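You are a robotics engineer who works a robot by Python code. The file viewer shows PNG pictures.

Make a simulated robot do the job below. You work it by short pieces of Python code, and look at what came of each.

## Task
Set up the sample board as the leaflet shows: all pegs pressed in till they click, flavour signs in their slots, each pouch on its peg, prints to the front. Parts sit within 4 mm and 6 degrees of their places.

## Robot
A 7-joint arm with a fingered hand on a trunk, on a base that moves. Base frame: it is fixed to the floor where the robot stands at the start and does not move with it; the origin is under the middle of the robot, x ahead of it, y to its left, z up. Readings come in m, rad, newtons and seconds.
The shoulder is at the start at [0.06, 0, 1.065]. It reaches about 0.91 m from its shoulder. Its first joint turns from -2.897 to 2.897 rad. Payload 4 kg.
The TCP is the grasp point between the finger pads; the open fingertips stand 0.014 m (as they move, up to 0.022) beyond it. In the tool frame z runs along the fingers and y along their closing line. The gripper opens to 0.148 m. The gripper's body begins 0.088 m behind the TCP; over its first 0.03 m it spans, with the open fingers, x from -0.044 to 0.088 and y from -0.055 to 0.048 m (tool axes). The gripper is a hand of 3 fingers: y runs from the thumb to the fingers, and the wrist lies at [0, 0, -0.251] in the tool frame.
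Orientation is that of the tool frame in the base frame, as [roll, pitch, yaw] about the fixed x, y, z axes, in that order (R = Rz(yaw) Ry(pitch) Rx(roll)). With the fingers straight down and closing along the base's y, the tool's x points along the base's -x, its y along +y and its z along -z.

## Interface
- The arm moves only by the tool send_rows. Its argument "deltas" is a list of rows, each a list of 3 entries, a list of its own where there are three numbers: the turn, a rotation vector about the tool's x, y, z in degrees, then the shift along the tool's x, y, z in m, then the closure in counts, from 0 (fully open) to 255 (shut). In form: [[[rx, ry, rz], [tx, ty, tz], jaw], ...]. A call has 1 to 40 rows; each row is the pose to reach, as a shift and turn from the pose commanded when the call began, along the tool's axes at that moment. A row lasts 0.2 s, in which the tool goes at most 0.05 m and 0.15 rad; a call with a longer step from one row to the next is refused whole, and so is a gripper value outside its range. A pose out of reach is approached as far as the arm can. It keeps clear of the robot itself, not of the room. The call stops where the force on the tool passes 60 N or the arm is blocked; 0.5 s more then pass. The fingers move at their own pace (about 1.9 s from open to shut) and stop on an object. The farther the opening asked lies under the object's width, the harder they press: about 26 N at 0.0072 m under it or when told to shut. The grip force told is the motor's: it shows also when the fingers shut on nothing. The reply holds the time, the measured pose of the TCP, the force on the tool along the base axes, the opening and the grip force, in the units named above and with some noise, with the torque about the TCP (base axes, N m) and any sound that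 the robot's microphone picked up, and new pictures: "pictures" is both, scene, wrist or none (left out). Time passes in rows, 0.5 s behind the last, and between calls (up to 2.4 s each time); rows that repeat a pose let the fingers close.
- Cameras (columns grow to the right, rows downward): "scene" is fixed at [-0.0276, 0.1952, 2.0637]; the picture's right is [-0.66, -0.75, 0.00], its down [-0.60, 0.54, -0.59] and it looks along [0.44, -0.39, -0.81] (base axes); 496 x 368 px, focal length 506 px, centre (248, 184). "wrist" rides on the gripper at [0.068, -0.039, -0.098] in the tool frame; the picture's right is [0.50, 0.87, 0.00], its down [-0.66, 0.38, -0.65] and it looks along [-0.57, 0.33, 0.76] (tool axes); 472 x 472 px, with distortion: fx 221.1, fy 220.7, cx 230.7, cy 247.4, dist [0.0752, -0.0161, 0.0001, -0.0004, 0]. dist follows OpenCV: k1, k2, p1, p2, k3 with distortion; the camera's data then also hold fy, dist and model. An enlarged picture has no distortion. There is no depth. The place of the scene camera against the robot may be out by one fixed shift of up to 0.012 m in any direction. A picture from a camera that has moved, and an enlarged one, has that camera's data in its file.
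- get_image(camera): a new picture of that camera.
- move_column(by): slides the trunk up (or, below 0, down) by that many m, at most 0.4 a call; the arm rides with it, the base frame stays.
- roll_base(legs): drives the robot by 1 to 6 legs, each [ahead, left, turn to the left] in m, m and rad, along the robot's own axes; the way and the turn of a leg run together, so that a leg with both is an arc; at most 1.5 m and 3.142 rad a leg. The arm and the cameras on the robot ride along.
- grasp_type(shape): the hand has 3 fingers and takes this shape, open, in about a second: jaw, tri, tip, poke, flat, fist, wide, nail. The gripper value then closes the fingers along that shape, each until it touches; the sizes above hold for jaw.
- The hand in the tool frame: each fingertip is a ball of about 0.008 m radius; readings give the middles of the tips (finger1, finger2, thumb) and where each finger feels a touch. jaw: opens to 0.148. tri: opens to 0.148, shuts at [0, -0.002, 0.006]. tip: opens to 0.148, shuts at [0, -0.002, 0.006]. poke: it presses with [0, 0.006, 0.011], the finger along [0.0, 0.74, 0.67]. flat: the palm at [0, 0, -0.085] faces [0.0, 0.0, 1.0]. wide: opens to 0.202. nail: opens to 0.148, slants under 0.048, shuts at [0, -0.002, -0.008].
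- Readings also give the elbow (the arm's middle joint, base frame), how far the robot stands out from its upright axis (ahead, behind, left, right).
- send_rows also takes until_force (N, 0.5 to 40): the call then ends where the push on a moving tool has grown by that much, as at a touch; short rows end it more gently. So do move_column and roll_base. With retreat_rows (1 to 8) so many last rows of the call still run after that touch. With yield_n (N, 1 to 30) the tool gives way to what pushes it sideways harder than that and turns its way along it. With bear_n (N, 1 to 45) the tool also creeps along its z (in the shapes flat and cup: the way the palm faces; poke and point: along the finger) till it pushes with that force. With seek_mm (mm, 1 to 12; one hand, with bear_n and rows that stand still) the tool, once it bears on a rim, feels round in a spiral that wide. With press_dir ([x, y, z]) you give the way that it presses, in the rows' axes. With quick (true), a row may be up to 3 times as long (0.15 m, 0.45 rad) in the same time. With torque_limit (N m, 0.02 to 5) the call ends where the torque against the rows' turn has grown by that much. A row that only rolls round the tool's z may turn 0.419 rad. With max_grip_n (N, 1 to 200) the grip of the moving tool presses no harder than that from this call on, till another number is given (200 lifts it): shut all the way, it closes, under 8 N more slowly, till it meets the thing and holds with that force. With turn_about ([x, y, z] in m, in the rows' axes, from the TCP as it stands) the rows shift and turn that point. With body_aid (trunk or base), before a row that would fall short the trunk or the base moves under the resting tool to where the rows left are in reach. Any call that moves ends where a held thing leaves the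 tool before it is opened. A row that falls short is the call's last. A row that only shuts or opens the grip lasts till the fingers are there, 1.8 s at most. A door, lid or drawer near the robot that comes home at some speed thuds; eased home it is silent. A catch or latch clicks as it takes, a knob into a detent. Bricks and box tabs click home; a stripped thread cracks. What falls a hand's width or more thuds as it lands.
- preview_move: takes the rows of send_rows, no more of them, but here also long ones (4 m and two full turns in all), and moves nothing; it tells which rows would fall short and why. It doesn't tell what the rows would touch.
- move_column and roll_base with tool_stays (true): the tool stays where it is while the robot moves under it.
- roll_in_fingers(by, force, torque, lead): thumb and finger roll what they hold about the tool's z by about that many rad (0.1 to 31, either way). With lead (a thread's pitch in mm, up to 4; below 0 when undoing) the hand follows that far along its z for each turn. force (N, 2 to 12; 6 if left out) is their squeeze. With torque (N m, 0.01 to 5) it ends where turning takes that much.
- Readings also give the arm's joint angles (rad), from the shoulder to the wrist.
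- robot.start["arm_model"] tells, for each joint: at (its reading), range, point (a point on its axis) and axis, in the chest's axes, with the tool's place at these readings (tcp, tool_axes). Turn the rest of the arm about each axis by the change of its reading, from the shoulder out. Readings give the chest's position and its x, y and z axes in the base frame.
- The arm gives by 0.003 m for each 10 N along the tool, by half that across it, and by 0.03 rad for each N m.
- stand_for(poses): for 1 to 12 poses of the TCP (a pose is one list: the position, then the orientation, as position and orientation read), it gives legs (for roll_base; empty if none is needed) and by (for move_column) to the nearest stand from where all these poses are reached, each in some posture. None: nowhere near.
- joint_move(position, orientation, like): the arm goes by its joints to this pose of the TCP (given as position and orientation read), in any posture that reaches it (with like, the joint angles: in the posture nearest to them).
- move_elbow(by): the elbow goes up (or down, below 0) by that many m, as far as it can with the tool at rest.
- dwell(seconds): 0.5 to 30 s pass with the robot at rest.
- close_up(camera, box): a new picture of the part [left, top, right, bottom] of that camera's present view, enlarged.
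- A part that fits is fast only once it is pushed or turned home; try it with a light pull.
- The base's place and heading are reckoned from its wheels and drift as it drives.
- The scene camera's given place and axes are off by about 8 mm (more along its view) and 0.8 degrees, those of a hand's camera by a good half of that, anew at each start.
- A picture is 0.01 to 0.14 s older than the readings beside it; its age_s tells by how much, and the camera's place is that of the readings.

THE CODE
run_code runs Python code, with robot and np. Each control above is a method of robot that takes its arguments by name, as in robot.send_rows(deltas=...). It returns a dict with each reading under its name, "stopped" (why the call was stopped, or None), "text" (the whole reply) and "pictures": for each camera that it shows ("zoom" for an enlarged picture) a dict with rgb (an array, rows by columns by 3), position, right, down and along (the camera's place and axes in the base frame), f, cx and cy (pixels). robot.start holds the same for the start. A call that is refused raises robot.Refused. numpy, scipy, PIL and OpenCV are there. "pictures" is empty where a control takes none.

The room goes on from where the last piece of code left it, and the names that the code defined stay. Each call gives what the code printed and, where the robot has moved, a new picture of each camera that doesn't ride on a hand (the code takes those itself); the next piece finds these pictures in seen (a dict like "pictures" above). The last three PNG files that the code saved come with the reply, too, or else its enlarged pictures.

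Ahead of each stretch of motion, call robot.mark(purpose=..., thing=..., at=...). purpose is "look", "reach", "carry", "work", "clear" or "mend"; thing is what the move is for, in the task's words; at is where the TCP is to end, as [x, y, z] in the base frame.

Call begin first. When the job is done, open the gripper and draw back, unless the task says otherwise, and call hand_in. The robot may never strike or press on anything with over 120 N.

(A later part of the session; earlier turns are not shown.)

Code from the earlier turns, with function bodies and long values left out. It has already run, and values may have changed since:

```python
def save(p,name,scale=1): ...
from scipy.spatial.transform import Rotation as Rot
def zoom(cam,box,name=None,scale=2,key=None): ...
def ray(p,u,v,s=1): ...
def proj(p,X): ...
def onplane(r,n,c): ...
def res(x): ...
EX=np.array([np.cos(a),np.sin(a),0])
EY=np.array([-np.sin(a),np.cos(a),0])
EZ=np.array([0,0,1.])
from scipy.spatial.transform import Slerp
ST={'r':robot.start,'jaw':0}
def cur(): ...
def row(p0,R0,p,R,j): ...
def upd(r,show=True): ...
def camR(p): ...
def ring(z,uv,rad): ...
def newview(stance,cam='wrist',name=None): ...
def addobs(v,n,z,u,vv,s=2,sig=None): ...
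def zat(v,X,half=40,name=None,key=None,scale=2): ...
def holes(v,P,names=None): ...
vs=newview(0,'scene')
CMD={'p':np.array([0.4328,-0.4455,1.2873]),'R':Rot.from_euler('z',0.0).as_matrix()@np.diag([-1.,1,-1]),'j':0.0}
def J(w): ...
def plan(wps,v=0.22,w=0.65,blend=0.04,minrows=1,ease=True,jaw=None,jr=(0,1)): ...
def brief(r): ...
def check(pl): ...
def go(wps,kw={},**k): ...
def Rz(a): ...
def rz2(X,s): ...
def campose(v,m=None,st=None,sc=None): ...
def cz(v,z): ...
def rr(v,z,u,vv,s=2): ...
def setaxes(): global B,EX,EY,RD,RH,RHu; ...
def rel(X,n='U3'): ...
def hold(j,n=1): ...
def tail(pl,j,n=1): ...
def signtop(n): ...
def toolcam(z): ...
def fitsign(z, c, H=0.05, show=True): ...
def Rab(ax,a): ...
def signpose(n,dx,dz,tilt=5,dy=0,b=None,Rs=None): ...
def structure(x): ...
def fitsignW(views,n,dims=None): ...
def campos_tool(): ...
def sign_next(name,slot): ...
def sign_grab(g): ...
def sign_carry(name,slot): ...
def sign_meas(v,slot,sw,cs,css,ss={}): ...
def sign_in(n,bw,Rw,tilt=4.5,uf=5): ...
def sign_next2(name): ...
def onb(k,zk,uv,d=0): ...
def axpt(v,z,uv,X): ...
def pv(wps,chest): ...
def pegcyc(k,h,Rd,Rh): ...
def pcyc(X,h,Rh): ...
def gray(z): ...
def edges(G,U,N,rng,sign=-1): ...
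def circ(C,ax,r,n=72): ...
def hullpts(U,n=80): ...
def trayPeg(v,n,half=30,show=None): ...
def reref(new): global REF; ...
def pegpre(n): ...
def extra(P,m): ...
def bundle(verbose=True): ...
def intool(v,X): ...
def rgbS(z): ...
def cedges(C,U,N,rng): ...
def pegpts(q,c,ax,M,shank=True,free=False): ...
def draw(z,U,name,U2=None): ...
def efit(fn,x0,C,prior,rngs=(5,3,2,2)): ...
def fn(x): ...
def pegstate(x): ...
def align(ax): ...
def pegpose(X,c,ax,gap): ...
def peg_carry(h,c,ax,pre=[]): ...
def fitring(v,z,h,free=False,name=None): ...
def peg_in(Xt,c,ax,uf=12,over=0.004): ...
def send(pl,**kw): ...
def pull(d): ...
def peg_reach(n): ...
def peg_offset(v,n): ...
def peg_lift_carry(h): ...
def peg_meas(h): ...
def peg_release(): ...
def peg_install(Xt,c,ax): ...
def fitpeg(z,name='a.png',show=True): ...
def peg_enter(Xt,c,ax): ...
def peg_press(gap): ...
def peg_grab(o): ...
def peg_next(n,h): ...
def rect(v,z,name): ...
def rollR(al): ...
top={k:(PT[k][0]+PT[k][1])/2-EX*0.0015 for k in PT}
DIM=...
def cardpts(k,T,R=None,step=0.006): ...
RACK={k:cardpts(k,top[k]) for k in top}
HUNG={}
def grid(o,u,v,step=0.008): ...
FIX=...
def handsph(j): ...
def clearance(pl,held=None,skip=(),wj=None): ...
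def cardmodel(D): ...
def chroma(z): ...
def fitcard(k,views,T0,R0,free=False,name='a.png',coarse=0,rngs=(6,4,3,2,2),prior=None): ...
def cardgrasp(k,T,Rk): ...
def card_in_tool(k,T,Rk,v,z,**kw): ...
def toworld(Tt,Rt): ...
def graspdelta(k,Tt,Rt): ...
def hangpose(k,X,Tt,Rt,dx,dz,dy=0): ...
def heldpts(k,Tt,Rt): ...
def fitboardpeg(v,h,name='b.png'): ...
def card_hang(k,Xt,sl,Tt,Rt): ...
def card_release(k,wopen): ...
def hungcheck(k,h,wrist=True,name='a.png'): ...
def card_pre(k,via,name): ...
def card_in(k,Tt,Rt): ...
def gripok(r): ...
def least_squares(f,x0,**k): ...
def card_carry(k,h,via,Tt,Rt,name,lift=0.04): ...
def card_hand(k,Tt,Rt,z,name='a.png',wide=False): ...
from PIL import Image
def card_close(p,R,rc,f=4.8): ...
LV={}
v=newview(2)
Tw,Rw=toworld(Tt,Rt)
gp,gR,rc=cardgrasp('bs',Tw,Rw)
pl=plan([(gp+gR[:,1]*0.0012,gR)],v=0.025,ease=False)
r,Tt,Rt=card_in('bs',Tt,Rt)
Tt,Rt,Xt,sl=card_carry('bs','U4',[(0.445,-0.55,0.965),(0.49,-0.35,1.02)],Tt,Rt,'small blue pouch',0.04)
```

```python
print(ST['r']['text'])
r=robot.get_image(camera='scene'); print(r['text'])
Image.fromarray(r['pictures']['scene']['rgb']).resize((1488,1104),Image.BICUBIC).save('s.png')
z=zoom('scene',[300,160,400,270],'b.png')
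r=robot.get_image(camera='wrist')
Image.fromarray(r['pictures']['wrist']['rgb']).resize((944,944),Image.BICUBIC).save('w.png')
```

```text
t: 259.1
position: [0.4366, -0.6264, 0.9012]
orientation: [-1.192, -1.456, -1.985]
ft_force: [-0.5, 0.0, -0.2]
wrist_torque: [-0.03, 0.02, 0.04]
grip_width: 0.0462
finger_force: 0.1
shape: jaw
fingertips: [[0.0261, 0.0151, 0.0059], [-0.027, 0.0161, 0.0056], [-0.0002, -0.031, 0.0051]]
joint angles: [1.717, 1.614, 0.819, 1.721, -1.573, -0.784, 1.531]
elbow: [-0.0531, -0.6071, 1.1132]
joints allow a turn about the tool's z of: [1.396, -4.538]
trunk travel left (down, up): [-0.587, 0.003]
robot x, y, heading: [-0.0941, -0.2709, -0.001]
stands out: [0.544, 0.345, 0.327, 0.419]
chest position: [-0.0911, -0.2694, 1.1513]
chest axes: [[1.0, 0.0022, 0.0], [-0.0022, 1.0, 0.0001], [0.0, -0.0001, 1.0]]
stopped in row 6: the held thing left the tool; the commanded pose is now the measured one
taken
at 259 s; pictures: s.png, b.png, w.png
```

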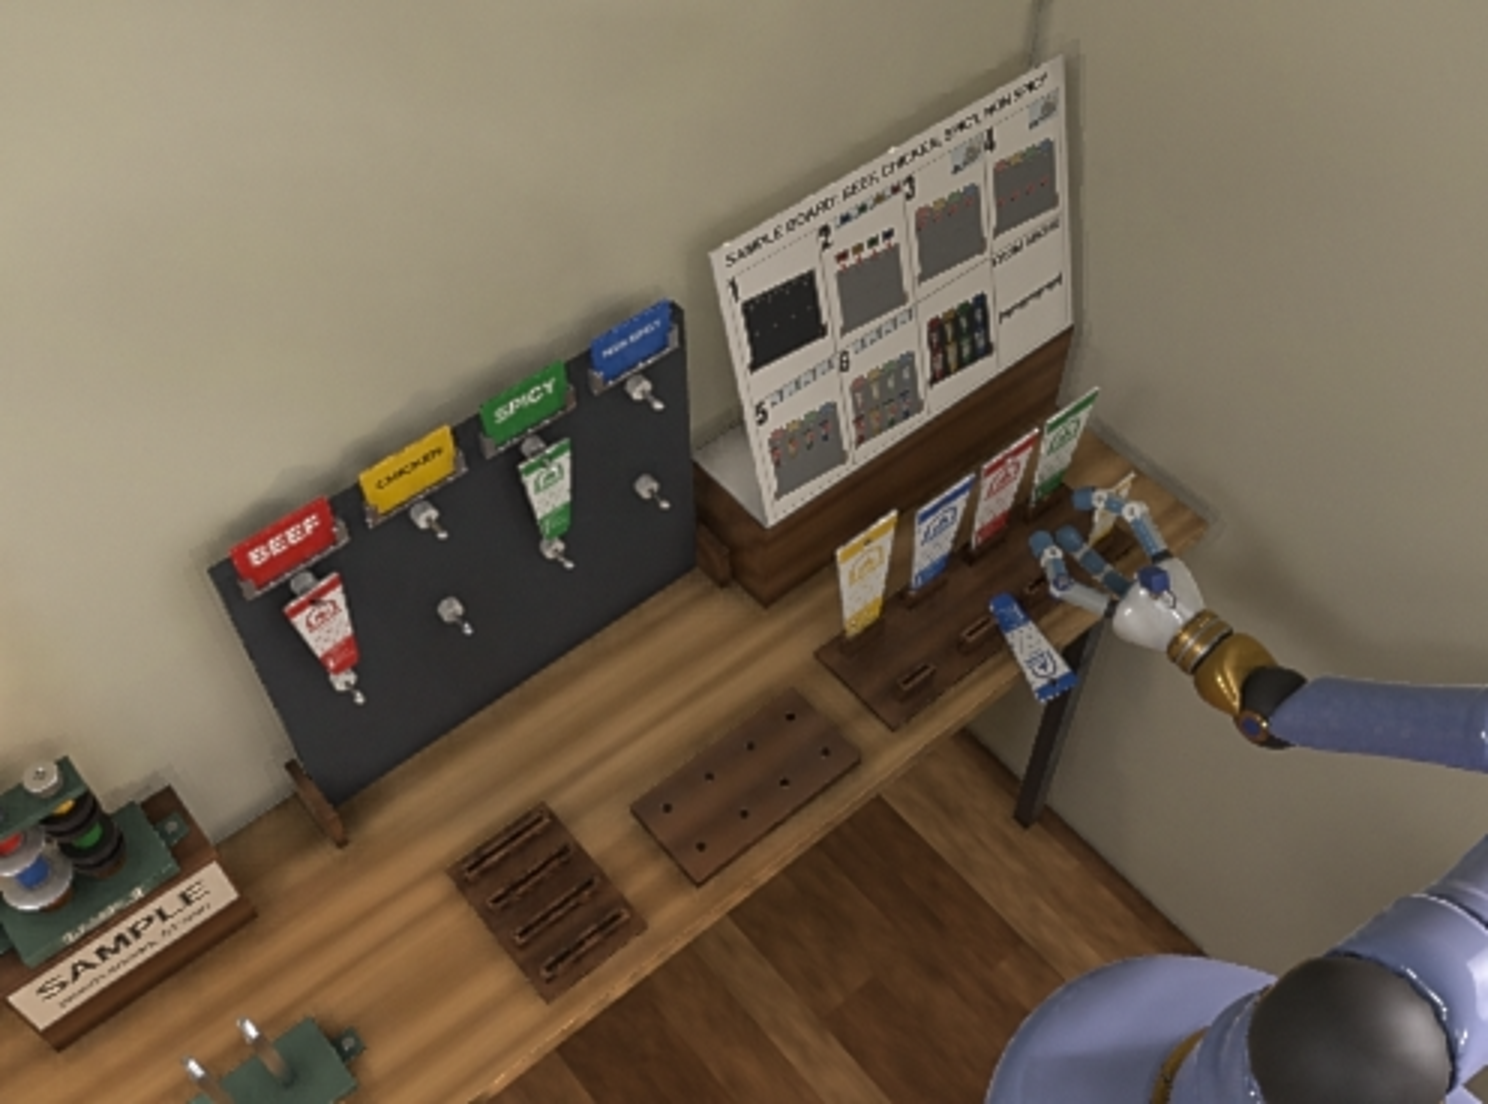

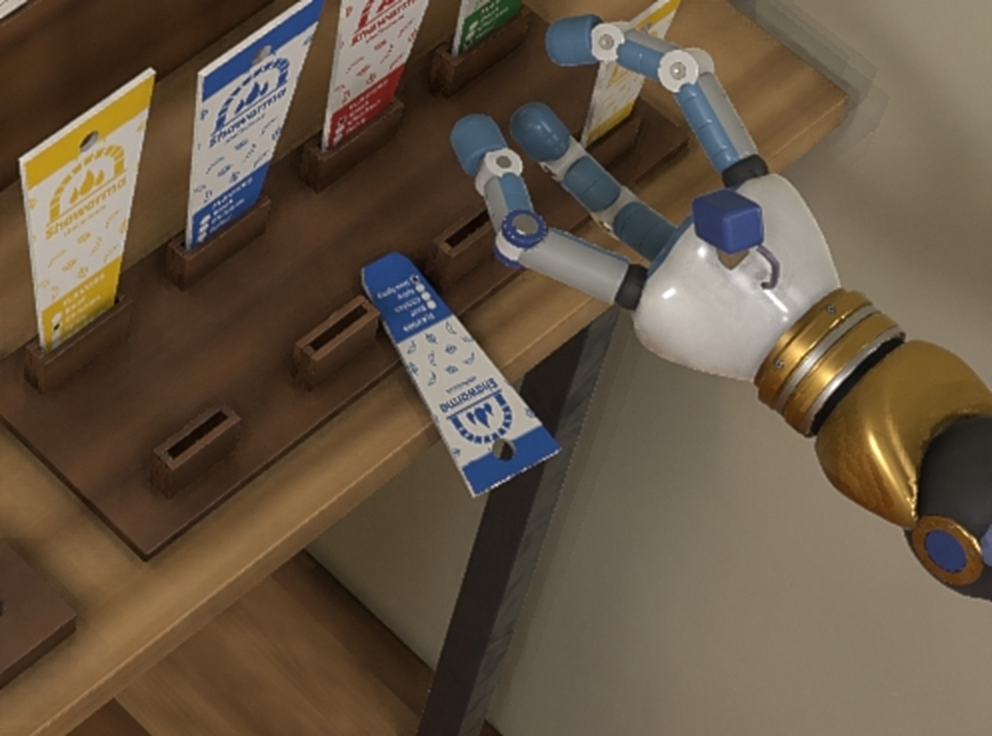

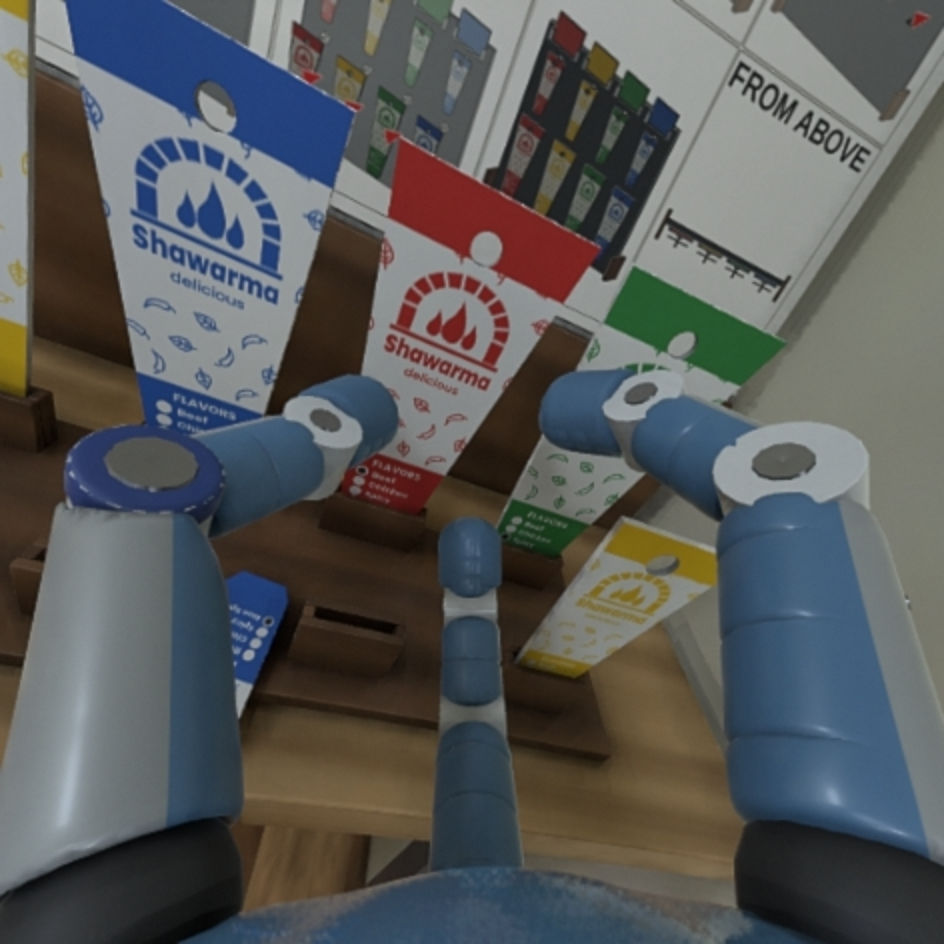

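```python
upd(ST['r'],False); 
print(CMD)
CMD['p']=(cur()[0]+2*campos_tool()[0])/3; CMD['R']=Rot.from_matrix([cur()[1],campos_tool()[1]]).mean().as_matrix(); CMD['var']=np.eye(3)*0.6e-3**2
print(CMD)
zs=zoom('scene',[322,188,372,240],'b.png'); qs=cz(vs,zs); print(zs['rgb'].shape)
for k,a in FIX.items(): 
    b=a@B; print(k,np.round(b.min(0),4),np.round(b.max(0),4))
print({k:np.round(v_@B,4) for k,v_ in top.items()})
```

```text
{'p': array([ 0.4363, -0.628 ,  0.9018]), 'R': array([[-0.0434, -0.0355,  0.9984],
       [-0.1043, -0.9937, -0.0399],
       [ 0.9936, -0.1059,  0.0394]]), 'j': np.float64(175.0863362195199), 'var': array([[ 0.,  0., -0.],
       [ 0.,  0., -0.],
       [-0., -0.,  0.]])}
{'p': array([ 0.4368, -0.6267,  0.9018]), 'R': array([[-0.0455, -0.0335,  0.9984],
       [-0.1036, -0.9939, -0.0381],
       [ 0.9936, -0.1052,  0.0418]]), 'j': np.float64(175.0863362195199), 'var': array([[0., 0., 0.],
       [0., 0., 0.],
       [0., 0., 0.]])}
(368, 496, 3)
board [ 0.7228 -0.3652  0.7848] [0.7228 0.0798 1.1748]
leaflet [ 0.6386 -0.809   0.9154] [ 0.7169 -0.3873  1.2064]
box [ 0.6386 -0.8073  0.7804] [ 0.7586 -0.3873  0.9154]
table [ 0.409  -0.8143  0.78  ] [0.739  0.1657 0.78  ]
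tray [ 0.4448 -0.3376  0.7966] [ 0.5448 -0.1376  0.7966]
signrack [ 0.4444 -0.085   0.8   ] [0.6044 0.025  0.8   ]
pegs [ 0.6878 -0.3047  0.9649] [0.7248 0.0198 1.0998]
holders [ 0.4635 -0.7138  0.815 ] [ 0.5482 -0.4022  0.815 ]
rackbase [ 0.4479 -0.7332  0.788 ] [ 0.5629 -0.3832  0.788 ]
{'gs': array([ 0.4652, -0.4288,  0.9008]), 'rs': array([ 0.4652, -0.5147,  0.901 ]), 'bs': array([ 0.4652, -0.6006,  0.901 ]), 'yl': array([ 0.5518, -0.4286,  0.9574]), 'bl': array([ 0.537 , -0.5152,  0.9572]), 'rl': array([ 0.537 , -0.601 ,  0.9575]), 'gl': array([ 0.5374, -0.687 ,  0.9574]), 'ys': array([ 0.4651, -0.6872,  0.9009])}
at 259 s; pictures: b.png
```

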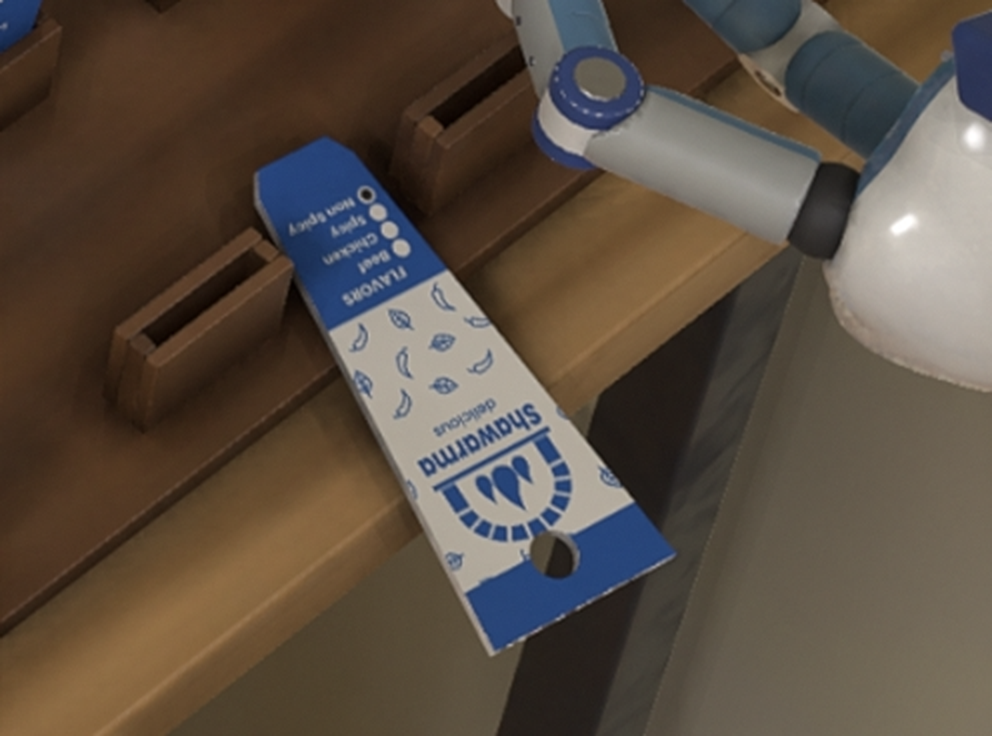

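```python
D=DIM['s']
pts2=np.array([[676,553],[497,651],[444,270],[329,331],[636,501],[466,596]])/2
h=lambda d:D['w']/2-D['t']*d
mod=np.array([[0,h(0),0],[0,-h(0),0],[0,h(D['b2']),-D['b2']],[0,-h(D['b2']),-D['b2']],[0,h(D['b1']),-D['b1']],[0,-h(D['b1']),-D['b1']]])
# card axes: n (into the card from the print), u (left seen from print), w (up)
R0=np.c_[-EZ,-EY,-EX]; print(np.linalg.det(R0))
def f(x):
    R=Rot.from_rotvec(x[3:]).as_matrix()@R0; return (proj(qs,x[:3]+mod@R.T)-pts2).ravel()
s=least_squares(f,np.r_[0.36,-0.58,0.78,0,0,0]); Tl=s.x[:3]; Rl=Rot.from_rotvec(s.x[3:]).as_matrix()@R0
print(np.round(s.fun,1),Tl@B,np.round(B.T@Rl,3))
Tl,Rl,res_=fitcard('bs',[(qs,zs)],Tl,Rl,name='a.png'); print(Tl@B,np.round(B.T@Rl,3),res_)
for u in [(0,636),(340,368),(452,275),(735,62)]: print('rackbase lower edge',onplane(ray(qs,u[0]/2,u[1]/2),EZ,0.78)@B)
im=zs['rgb'].astype(float); im=np.clip((im-im.min())*1.6,0,255).astype(np.uint8); Image.fromarray(im).resize((1488,1104),Image.BICUBIC).save('b.png')
```

```text
1.0
[ 0.1 -0.   0.2  0.6  0.9 -0.4 -0.9  0.5 -0.7  0.3  0.3 -1. ] [ 0.3788 -0.5412  0.7787] [[ 0.266 -0.136 -0.954]
 [ 0.012 -0.989  0.144]
 [-0.964 -0.05  -0.261]]
[ 0.3792 -0.5414  0.7779] [[ 0.253 -0.151 -0.955]
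 [ 0.003 -0.988  0.157]
 [-0.967 -0.043 -0.25 ]] 0.4
rackbase lower edge [ 0.4508 -0.4413  0.78  ]
rackbase lower edge [ 0.4521 -0.5429  0.78  ]
rackbase lower edge [ 0.4533 -0.5784  0.78  ]
rackbase lower edge [ 0.4526 -0.6667  0.78  ]
at 259 s; pictures: a.png, b.png
```

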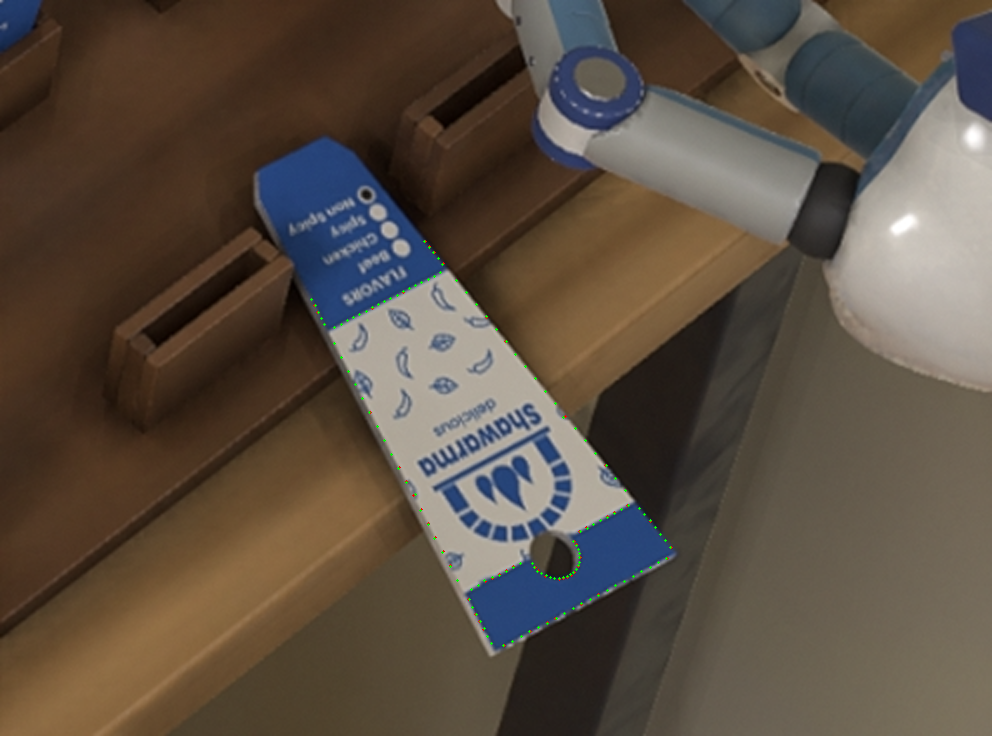

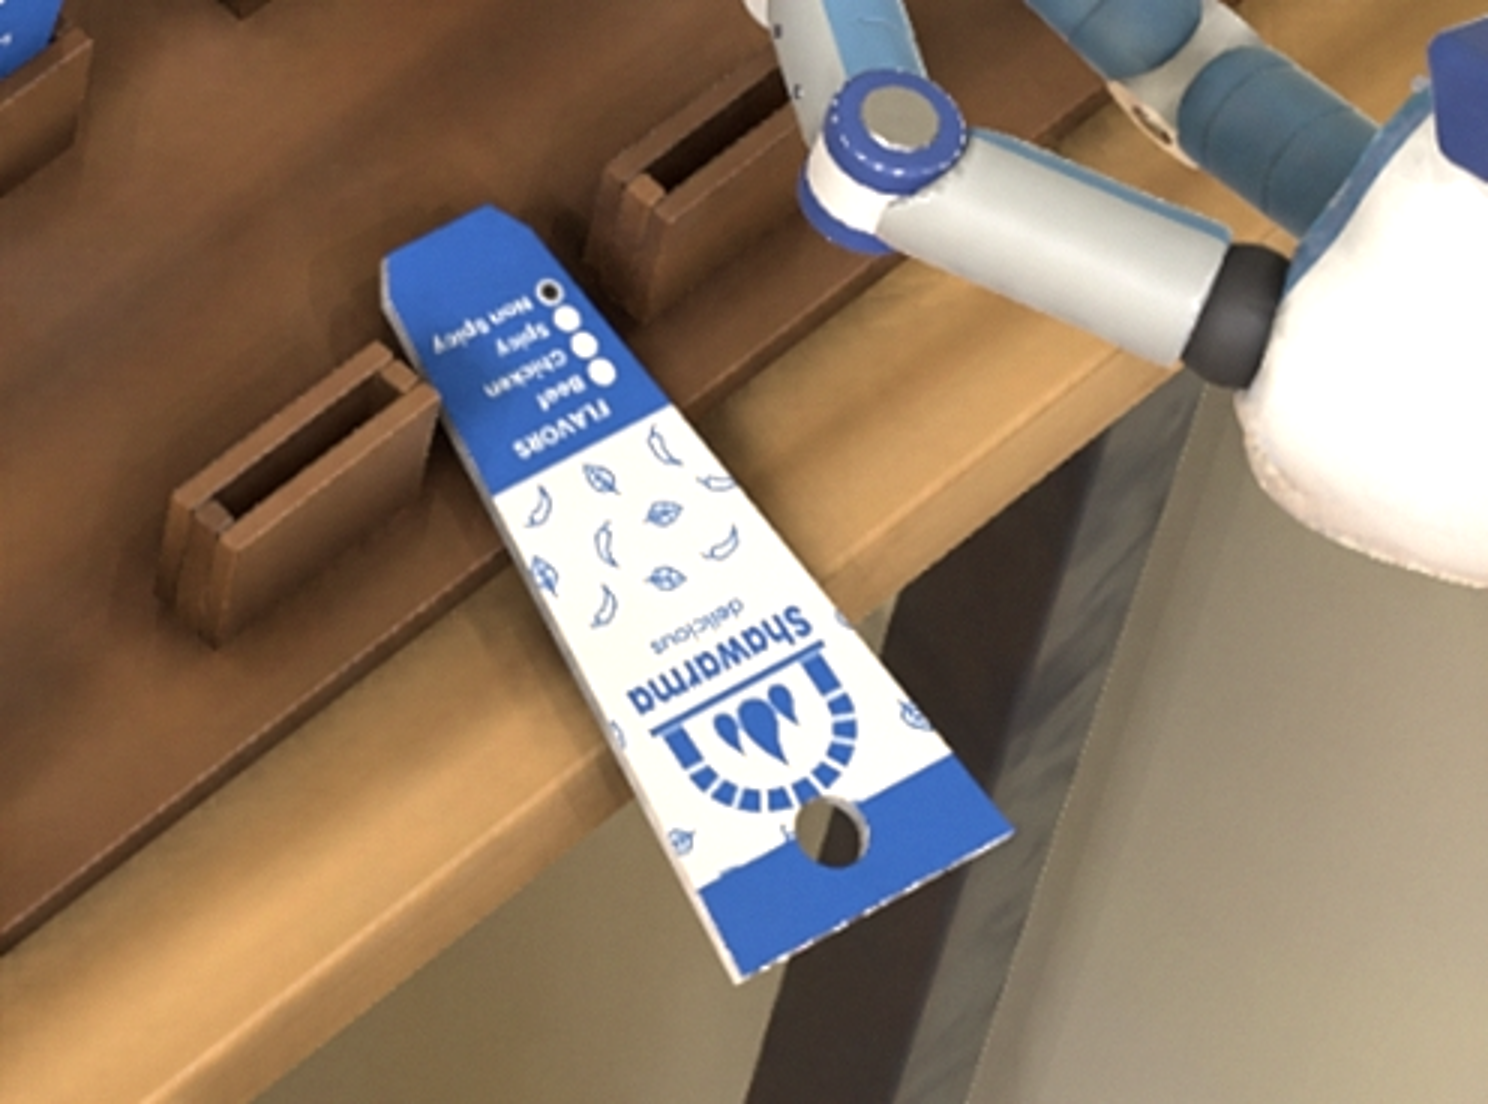

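```python
for u in [(250,1000),(620,750),(830,580),(1160,340)]: print('table edge',np.round(onplane(ray(qs,u[0]/3,u[1]/3),EZ,0.78)@B,4))
for u in [(100,850),(490,548),(690,392),(880,250)]: print('base edge',np.round(onplane(ray(qs,u[0]/3,u[1]/3),EZ,0.788)@B,4))
for d in (0,0.036,0.04,0.075): print(d,np.round((Tl-Rl[:,2]*d+Rl[:,0]*0.003)@B,4))
def flatgrasp(T,Rk,dep=0.0215):
    n,u,w=Rk.T; z=EX-n*(EX@n); z/=np.linalg.norm(z); R=np.c_[np.cross(n,z),n,z]
    c=T-w*dep+n*0.0015
    return c-R@np.array([0,-0.0032,0.006]),R
gp,gR=flatgrasp(Tl,Rl); print(gp,gR)
pre=gp-gR[:,2]*0.045+EZ*0.012
def prev(wps):
    pl=plan(wps,v=0.24,w=0.7,ease=False); rows=[row(CMD['p'],CMD['R'],p,R,j) for p,R,j in pl[::max(1,len(pl)//30)]]
    print(robot.preview_move(deltas=rows)['text'])
Rmid=Slerp([0,1],Rot.from_matrix([CMD['R'],gR]))(0.4).as_matrix()
prev([(np.array([0.345,-0.59,0.89]),Rmid),(pre,gR),(gp,gR)])
```

```text
table edge [ 0.4234 -0.4625  0.78  ]
table edge [ 0.419  -0.5309  0.78  ]
table edge [ 0.4197 -0.5741  0.78  ]
table edge [ 0.4176 -0.6405  0.78  ]
base edge [ 0.451  -0.4595  0.788 ]
base edge [ 0.4514 -0.5366  0.788 ]
base edge [ 0.4517 -0.5774  0.788 ]
base edge [ 0.4513 -0.6162  0.788 ]
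0 [ 0.38   -0.5414  0.775 ]
0.036 [ 0.4144 -0.5471  0.784 ]
0.04 [ 0.4182 -0.5477  0.785 ]
0.075 [ 0.4517 -0.5532  0.7937]
[ 0.3741 -0.5595  0.7772] [[-0.0382  0.2533  0.9666]
 [-0.9993 -0.0065 -0.0377]
 [-0.0033 -0.9674  0.2534]]
every row is in reach
fingertips at the last pose, as now bent (base frame): [[0.381, -0.586, 0.763], [0.383, -0.533, 0.763], [0.37, -0.56, 0.808]]
at 259 s; pictures: scene
```

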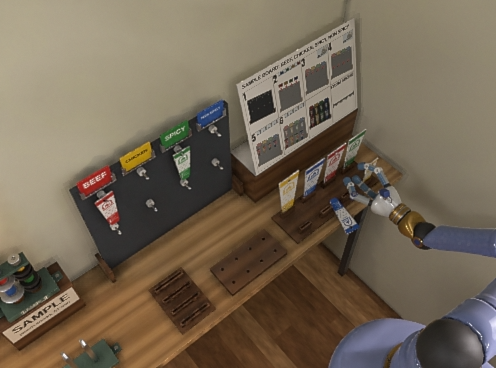

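```python
def rest(T,R):
    n=R[:,0]; c=T+n*0.003
    return np.array([(B@np.array([x,y,z])-c)@n for x,z in((0.4182,0.78),(0.4515,0.788)) for y in(-0.535,-0.565)])/0.0003
Tl,Rl,res_=fitcard('bs',[(qs,zs)],Tl+np.array([0.002,-0.003,-0.005]),Rl,name='a.png',prior=rest,coarse=8); print(Tl@B,np.round(B.T@Rl,3),res_,rest(Tl,Rl))
gp,gR=flatgrasp(Tl,Rl); print(gp@B)
pre=gp-gR[:,2]*0.055+EZ*0.014
Rmid=Slerp([0,1],Rot.from_matrix([CMD['R'],gR]))(0.35).as_matrix()
RACK['fallen']=np.array([Tl+Rl@np.array([0.0015,s_*h(d),-d]) for d in np.linspace(0,0.113,30) for s_ in np.linspace(-1,1,9)])
yy=np.arange(-0.8,0.1,0.004); FIX['table']=FIX['table'][(FIX['table']@B)[:,0]>0.417]
FIX['tablefront']=np.array([B@np.array([0.418,y,z]) for y in yy for z in np.arange(0.75,0.7801,0.003)])
pl=plan([(np.array([0.335,-0.60,0.89]),Rmid),(pre,gR)],v=0.16,blend=0.05,jaw=J(0.036)); print(len(pl),clearance(pl),check(pl))
```

```text
[ 0.3809 -0.5443  0.7729] [[ 0.26  -0.149 -0.954]
 [-0.006 -0.988  0.153]
 [-0.965 -0.034 -0.258]] 0.57 [-0.4975  0.0954  2.6563  3.2493]
[ 0.3968 -0.5476  0.7724]
14 {'rack fallen': 16.0} True
at 259 s; pictures: scene, a.png
```

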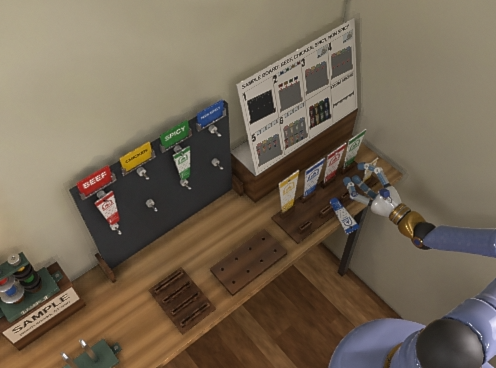

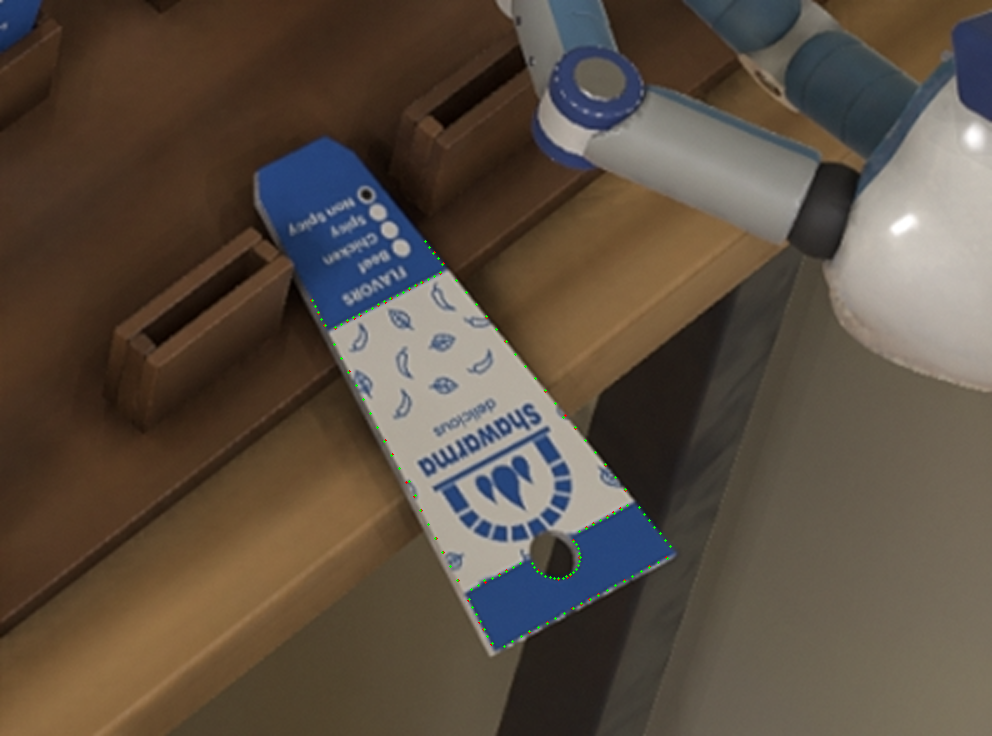

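```python
robot.mark(purpose='mend',thing='small blue pouch',at=list(map(float,gp)))
r=send(pl); print(r['text'].split('joint angles')[1][:200])
v=newview(2); save(v['pic'],'w.png',2)
z=zat(v,Tl-Rl[:,2]*0.035,110); qw=cz(v,z)
A_,_,_=cardmodel(DIM['s']); draw(z,proj(qw,Tl+A_@Rl.T),'b.png')
```

```text
t262.4 p[ 0.3216 -0.561   0.7723] dp[-1.  -0.6  0.2] dR[ 1.  2. -3.] F[-1.0, 0.4, 0.3] T[-0.04, -0.07, 0.01] w0.0368 ff0.0 q[ 1.7   1.93  0.42  1.47 -1.76 -1.39  2.94] {} 
: [1.695, 1.93, 0.419, 1.47, -1.759, -1.393, 2.941]
elbow: [-0.0546, -0.5724, 1.002]
joints allow a turn about the tool's z of: [0.0, -5.934]
trunk travel left (down, up): [-0.587, 0.003]
robot x, y,
at 262 s; pictures: scene, w.png, b.png
```

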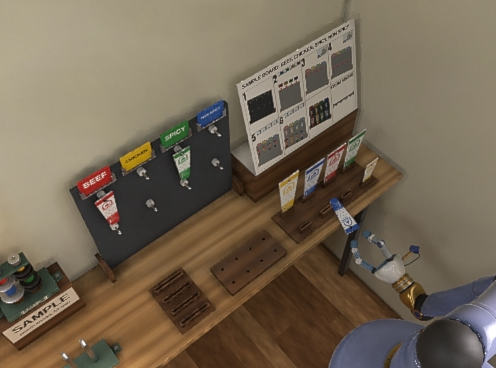

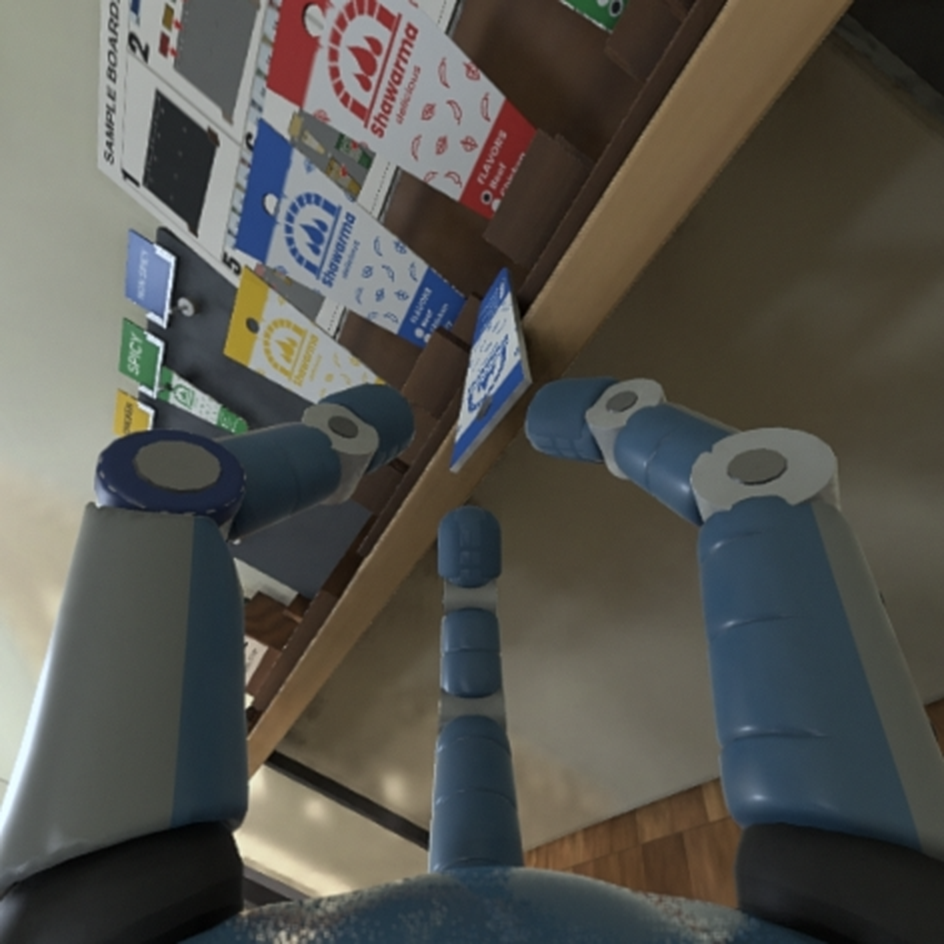

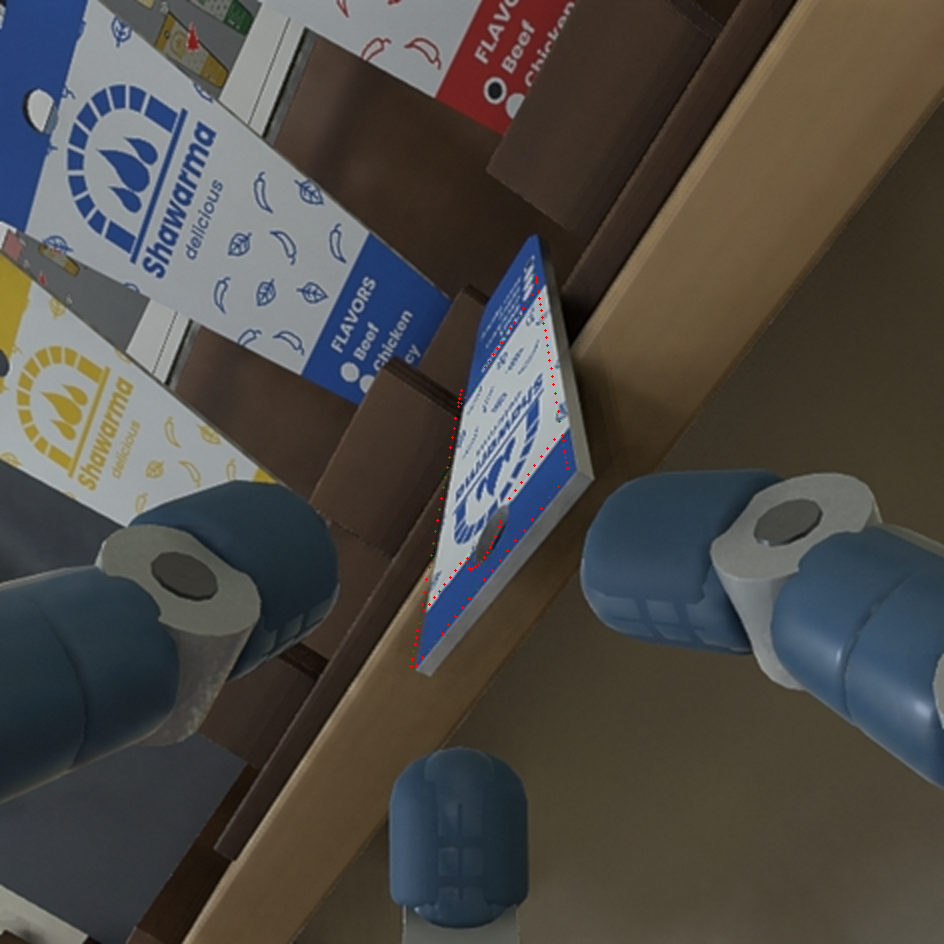

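```python
T1,R1,res_=fitcard('bs',[(qw,z)],Tl,Rl,name='a.png',coarse=10); print(T1@B,np.round(B.T@R1,3),res_)
T2,R2,res_=fitcard('bs',[(qw,z),(qs,zs)],T1,R1,name='b.png'); print(T2@B,np.round(B.T@R2,3),res_)
```

```text
[ 0.3821 -0.545   0.7723] [[ 0.257 -0.152 -0.954]
 [-0.001 -0.988  0.157]
 [-0.966 -0.04  -0.254]] 0.36
[ 0.3812 -0.5449  0.7723] [[ 0.255 -0.149 -0.955]
 [ 0.001 -0.988  0.155]
 [-0.967 -0.04  -0.251]] 0.81
at 262 s; pictures: a.png, b.png
```

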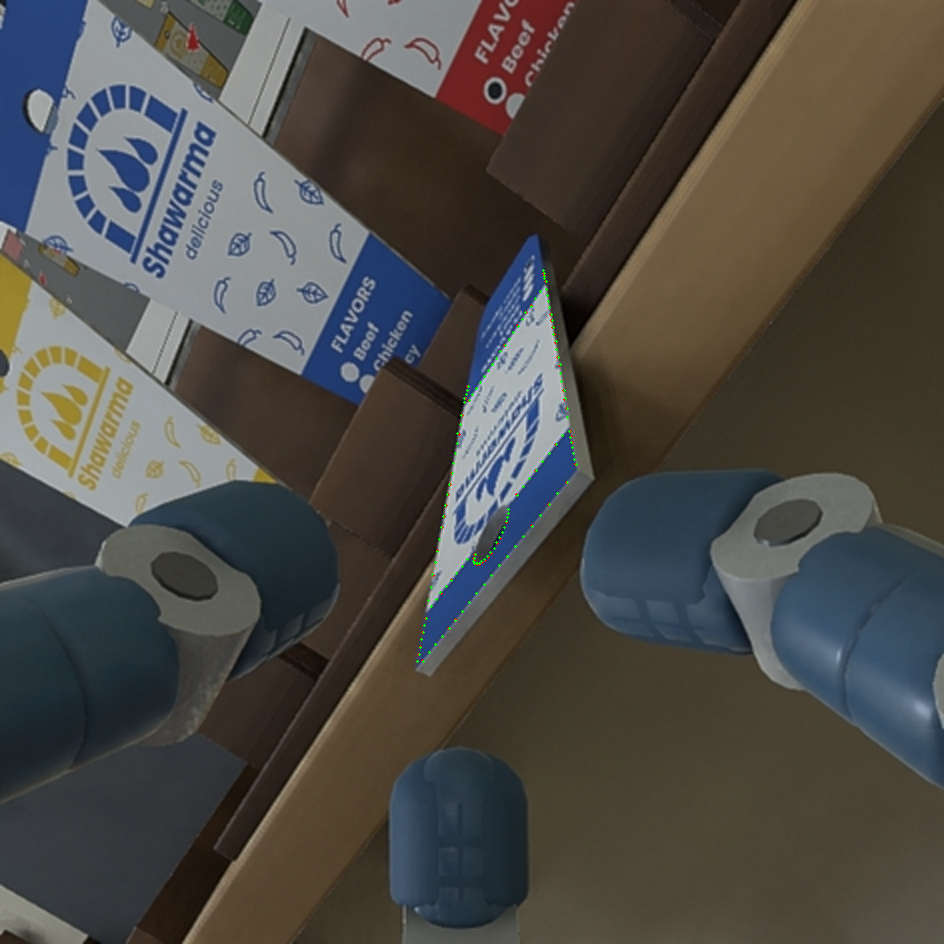

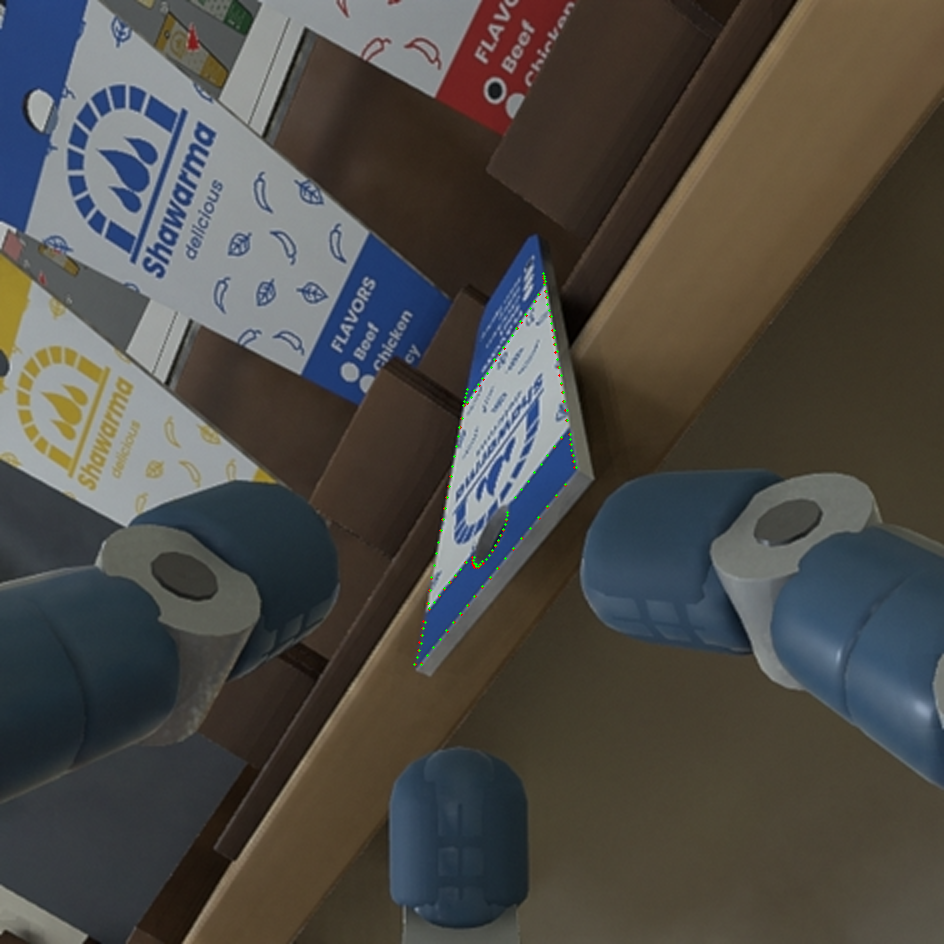

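```python
Tt,Rt,res_=card_in_tool('bs',T1,R1,v,z,name=None); Tw,Rw=toworld(Tt,Rt)
gp,gR=flatgrasp(Tw,Rw,0.0205); print(gp@B,np.degrees(Rot.from_matrix(CMD['R'].T@gR).as_rotvec()))
gR=CMD['R'].copy(); gp=Tw-Rw[:,2]*0.0205+Rw[:,0]*0.0015-gR@np.array([0,-0.0032,0.006])
RACK['fallen']=np.array([Tw+Rw@np.array([0.0015,s_*h(d),-d]) for d in np.linspace(0,0.113,60) for s_ in np.linspace(-1,1,21)])
pl=plan([(gp-gR[:,2]*0.042+gR[:,1]*0.001,gR),(gp-gR[:,2]*0.008+gR[:,1]*0.001,gR),(gp,gR)],v=0.025,ease=False,blend=0.008); print(len(pl),clearance(pl)); assert check(pl)
r=send(pl,until_force=2.5); print(r['fingertips'])
z=zoom('wrist',[150,110,330,290]); Tt,Rt,res_=fitcard('bs',[(toolcam(z),z)],gR.T@(Tw-gp),gR.T@Rw,coarse=10)
print(res_,np.round((Tt-Rt[:,2]*0.0205+Rt[:,0]*0.0015)*1000,1),np.round(Rt,3))
```

```text
[ 0.3964 -0.5479  0.7723] [-0.0543  0.0997  0.3704]
12 {'table': 15.3, 'tablefront': 3.7, 'rack fallen': 6.3}
t265.2 p[ 0.3735 -0.5614  0.7733] dp[-1.7  1.3  1. ] dR[-2.  3. -3.] F[0.3, 0.8, 0.2] T[0.01, -0.02, 0.0] w0.0365 ff0.1 q[ 1.55  1.94  0.47  1.41 -1.64 -1.38  2.94] {} 
[[0.0218, 0.0132, 0.0062], [-0.0214, 0.0133, 0.0062], [-0.0002, -0.0266, 0.0041]]
0.4 [ 0.1 -2.7  6. ] [[-0.009  0.988 -0.155]
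 [ 1.     0.008 -0.002]
 [-0.    -0.155 -0.988]]
at 265 s; pictures: scene, a.png
```

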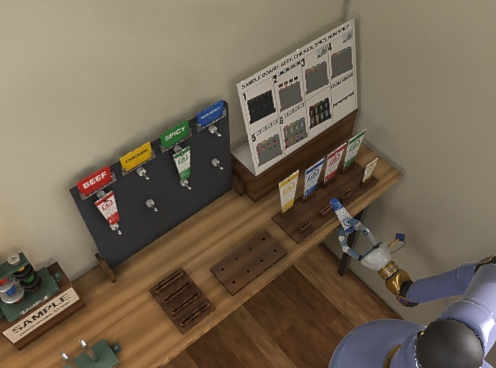

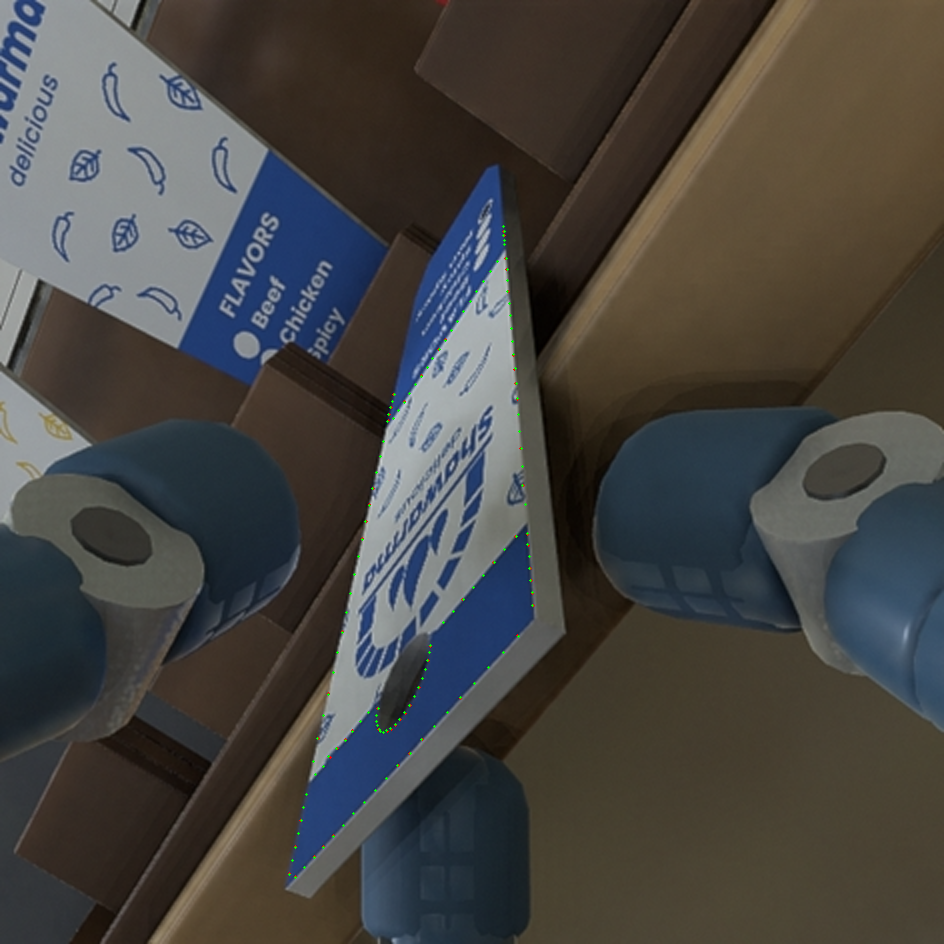

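```python
g=CMD['p']+CMD['R'][:,1]*0.0004; R=CMD['R'].copy()
r=send([(g,R,J(0.014)),(g,R,255),(g,R,255)],max_grip_n=10); print(r['fingertips'])
z=zoom('wrist',[150,110,330,290]); Tt,Rt,res_=fitcard('bs',[(toolcam(z),z)],Tt,Rt,coarse=10)
print(res_,np.round((Tt-Rt[:,2]*0.0205+Rt[:,0]*0.0015)*1000,1),np.round(Rt,3))
```

```text
t267.5 p[ 0.3732 -0.5614  0.7732] dp[-1.6  0.8  0.7] dR[-2.  3. -3.] F[-0.3, -0.5, 0.3] T[-0.01, -0.01, -0.01] w0.0007 ff10.4 q[ 1.55  1.94  0.47  1.41 -1.64 -1.38  2.94] {'mean force': [0.03, 0.03, 0.2], 'touch': [[0.0035, 0.0005, 0.0061], [-0.0047, 0.0008, 0.0056], [0.0004, -0.0046, 0.0068]]} 
[[0.0063, 0.0049, 0.0063], [-0.0065, 0.0042, 0.0058], [0.0003, -0.0097, 0.0064]]
0.38 [-1.3 -3.   7.5] [[-0.011  0.984 -0.179]
 [ 1.     0.01  -0.006]
 [-0.004 -0.179 -0.984]]
at 268 s; pictures: scene, a.png
```

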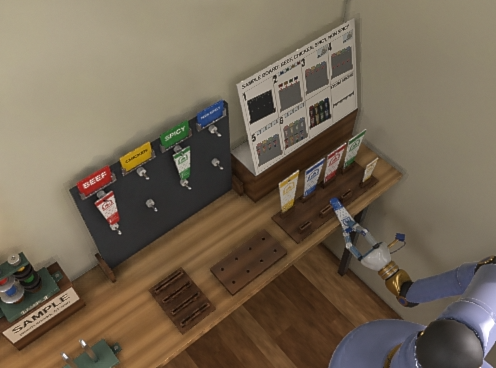

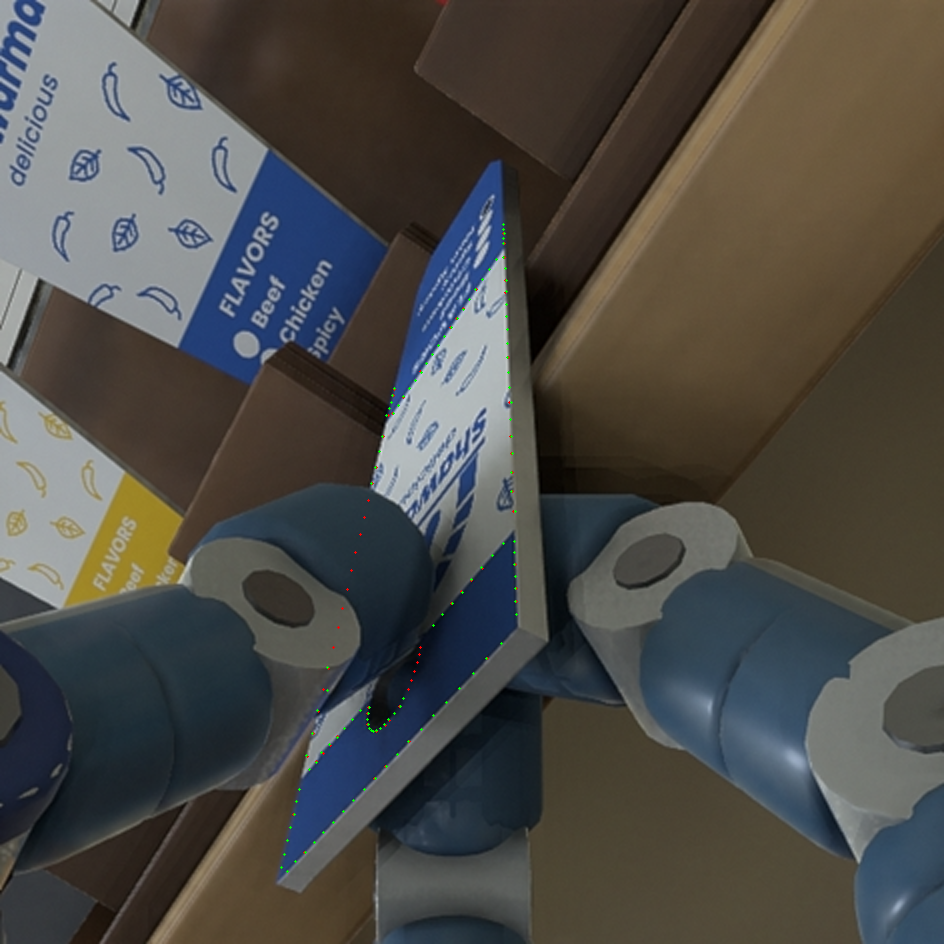

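```python
RACK.pop('fallen',None)
def cardcloud(k,Tt,Rt):
    D=DIM[k[1]]; return np.array([Tt+Rt@np.array([0.0015,s_*(D['w']/2-D['t']*d),-d]) for d in np.linspace(0,D['H'],24) for s_ in np.linspace(-1,1,7)])
SL=B@np.array([0.469,-0.4288,0.815])
def slotpose(SL,Tt,Rt,hgt):
    R=B@Rt.T; bot=Tt+Rt@np.array([0.0015,0,-DIM['s']['H']]); return SL+EZ*hgt-R@bot,R
pH,RH=slotpose(SL,Tt,Rt,0.022); print(pH,np.round(RH,3))
g,R=CMD['p'].copy(),CMD['R'].copy()
Rroll=R@Rot.from_rotvec([0,0,-np.pi]).as_matrix(); dRw=Rot.from_matrix(RH@Rroll.T).as_rotvec(); print(np.degrees(dRw))
Rf=lambda a,b: Rot.from_rotvec(dRw*a).as_matrix()@R@Rot.from_rotvec([0,0,-np.pi*b]).as_matrix()
g1=g+EZ*0.045; pM=np.array([0.375,-0.50,0.93])
wps=[(g1,Rf(0,0.0)),(g1+(pM-g1)*0.5,Rf(0.22,0.28)),(pM,Rf(0.5,0.56)),((pM+pH)/2+EZ*0.02,Rf(0.78,0.82)),(pH+EZ*0.012,RH),(pH,RH)]
pl=plan(wps,v=0.14,w=0.68,blend=0.03); print(len(pl),check(pl))
sv=dict(CMD); CMD['p'],CMD['R'],CMD['j']=pl[3]; print(clearance(pl[4:],cardcloud('bs',Tt,Rt),wj=240)); CMD.update(sv)
```

```text
[ 0.4554 -0.4439  0.9366] [[ 0.027  1.    -0.011]
 [ 0.983 -0.028 -0.179]
 [-0.179 -0.006 -0.984]]
[ -3.5411 105.2122  -9.3677]
would fall short: row 29, 30, 31, 32 (row 29: joint 2, 6 at its end (1 is at the shoulder); short by 0.003 m and 1.833 rad; another posture of the arm reaches the last pose; with body_aid the robot looks for a place from which the rows are in reach)
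fingertips at the last pose, as now bent (base frame): [[0.46, -0.44, 0.928], [0.459, -0.452, 0.93], [0.445, -0.445, 0.929]]
32 False
{'holders': 20.0}
at 268 s; pictures: scene
```

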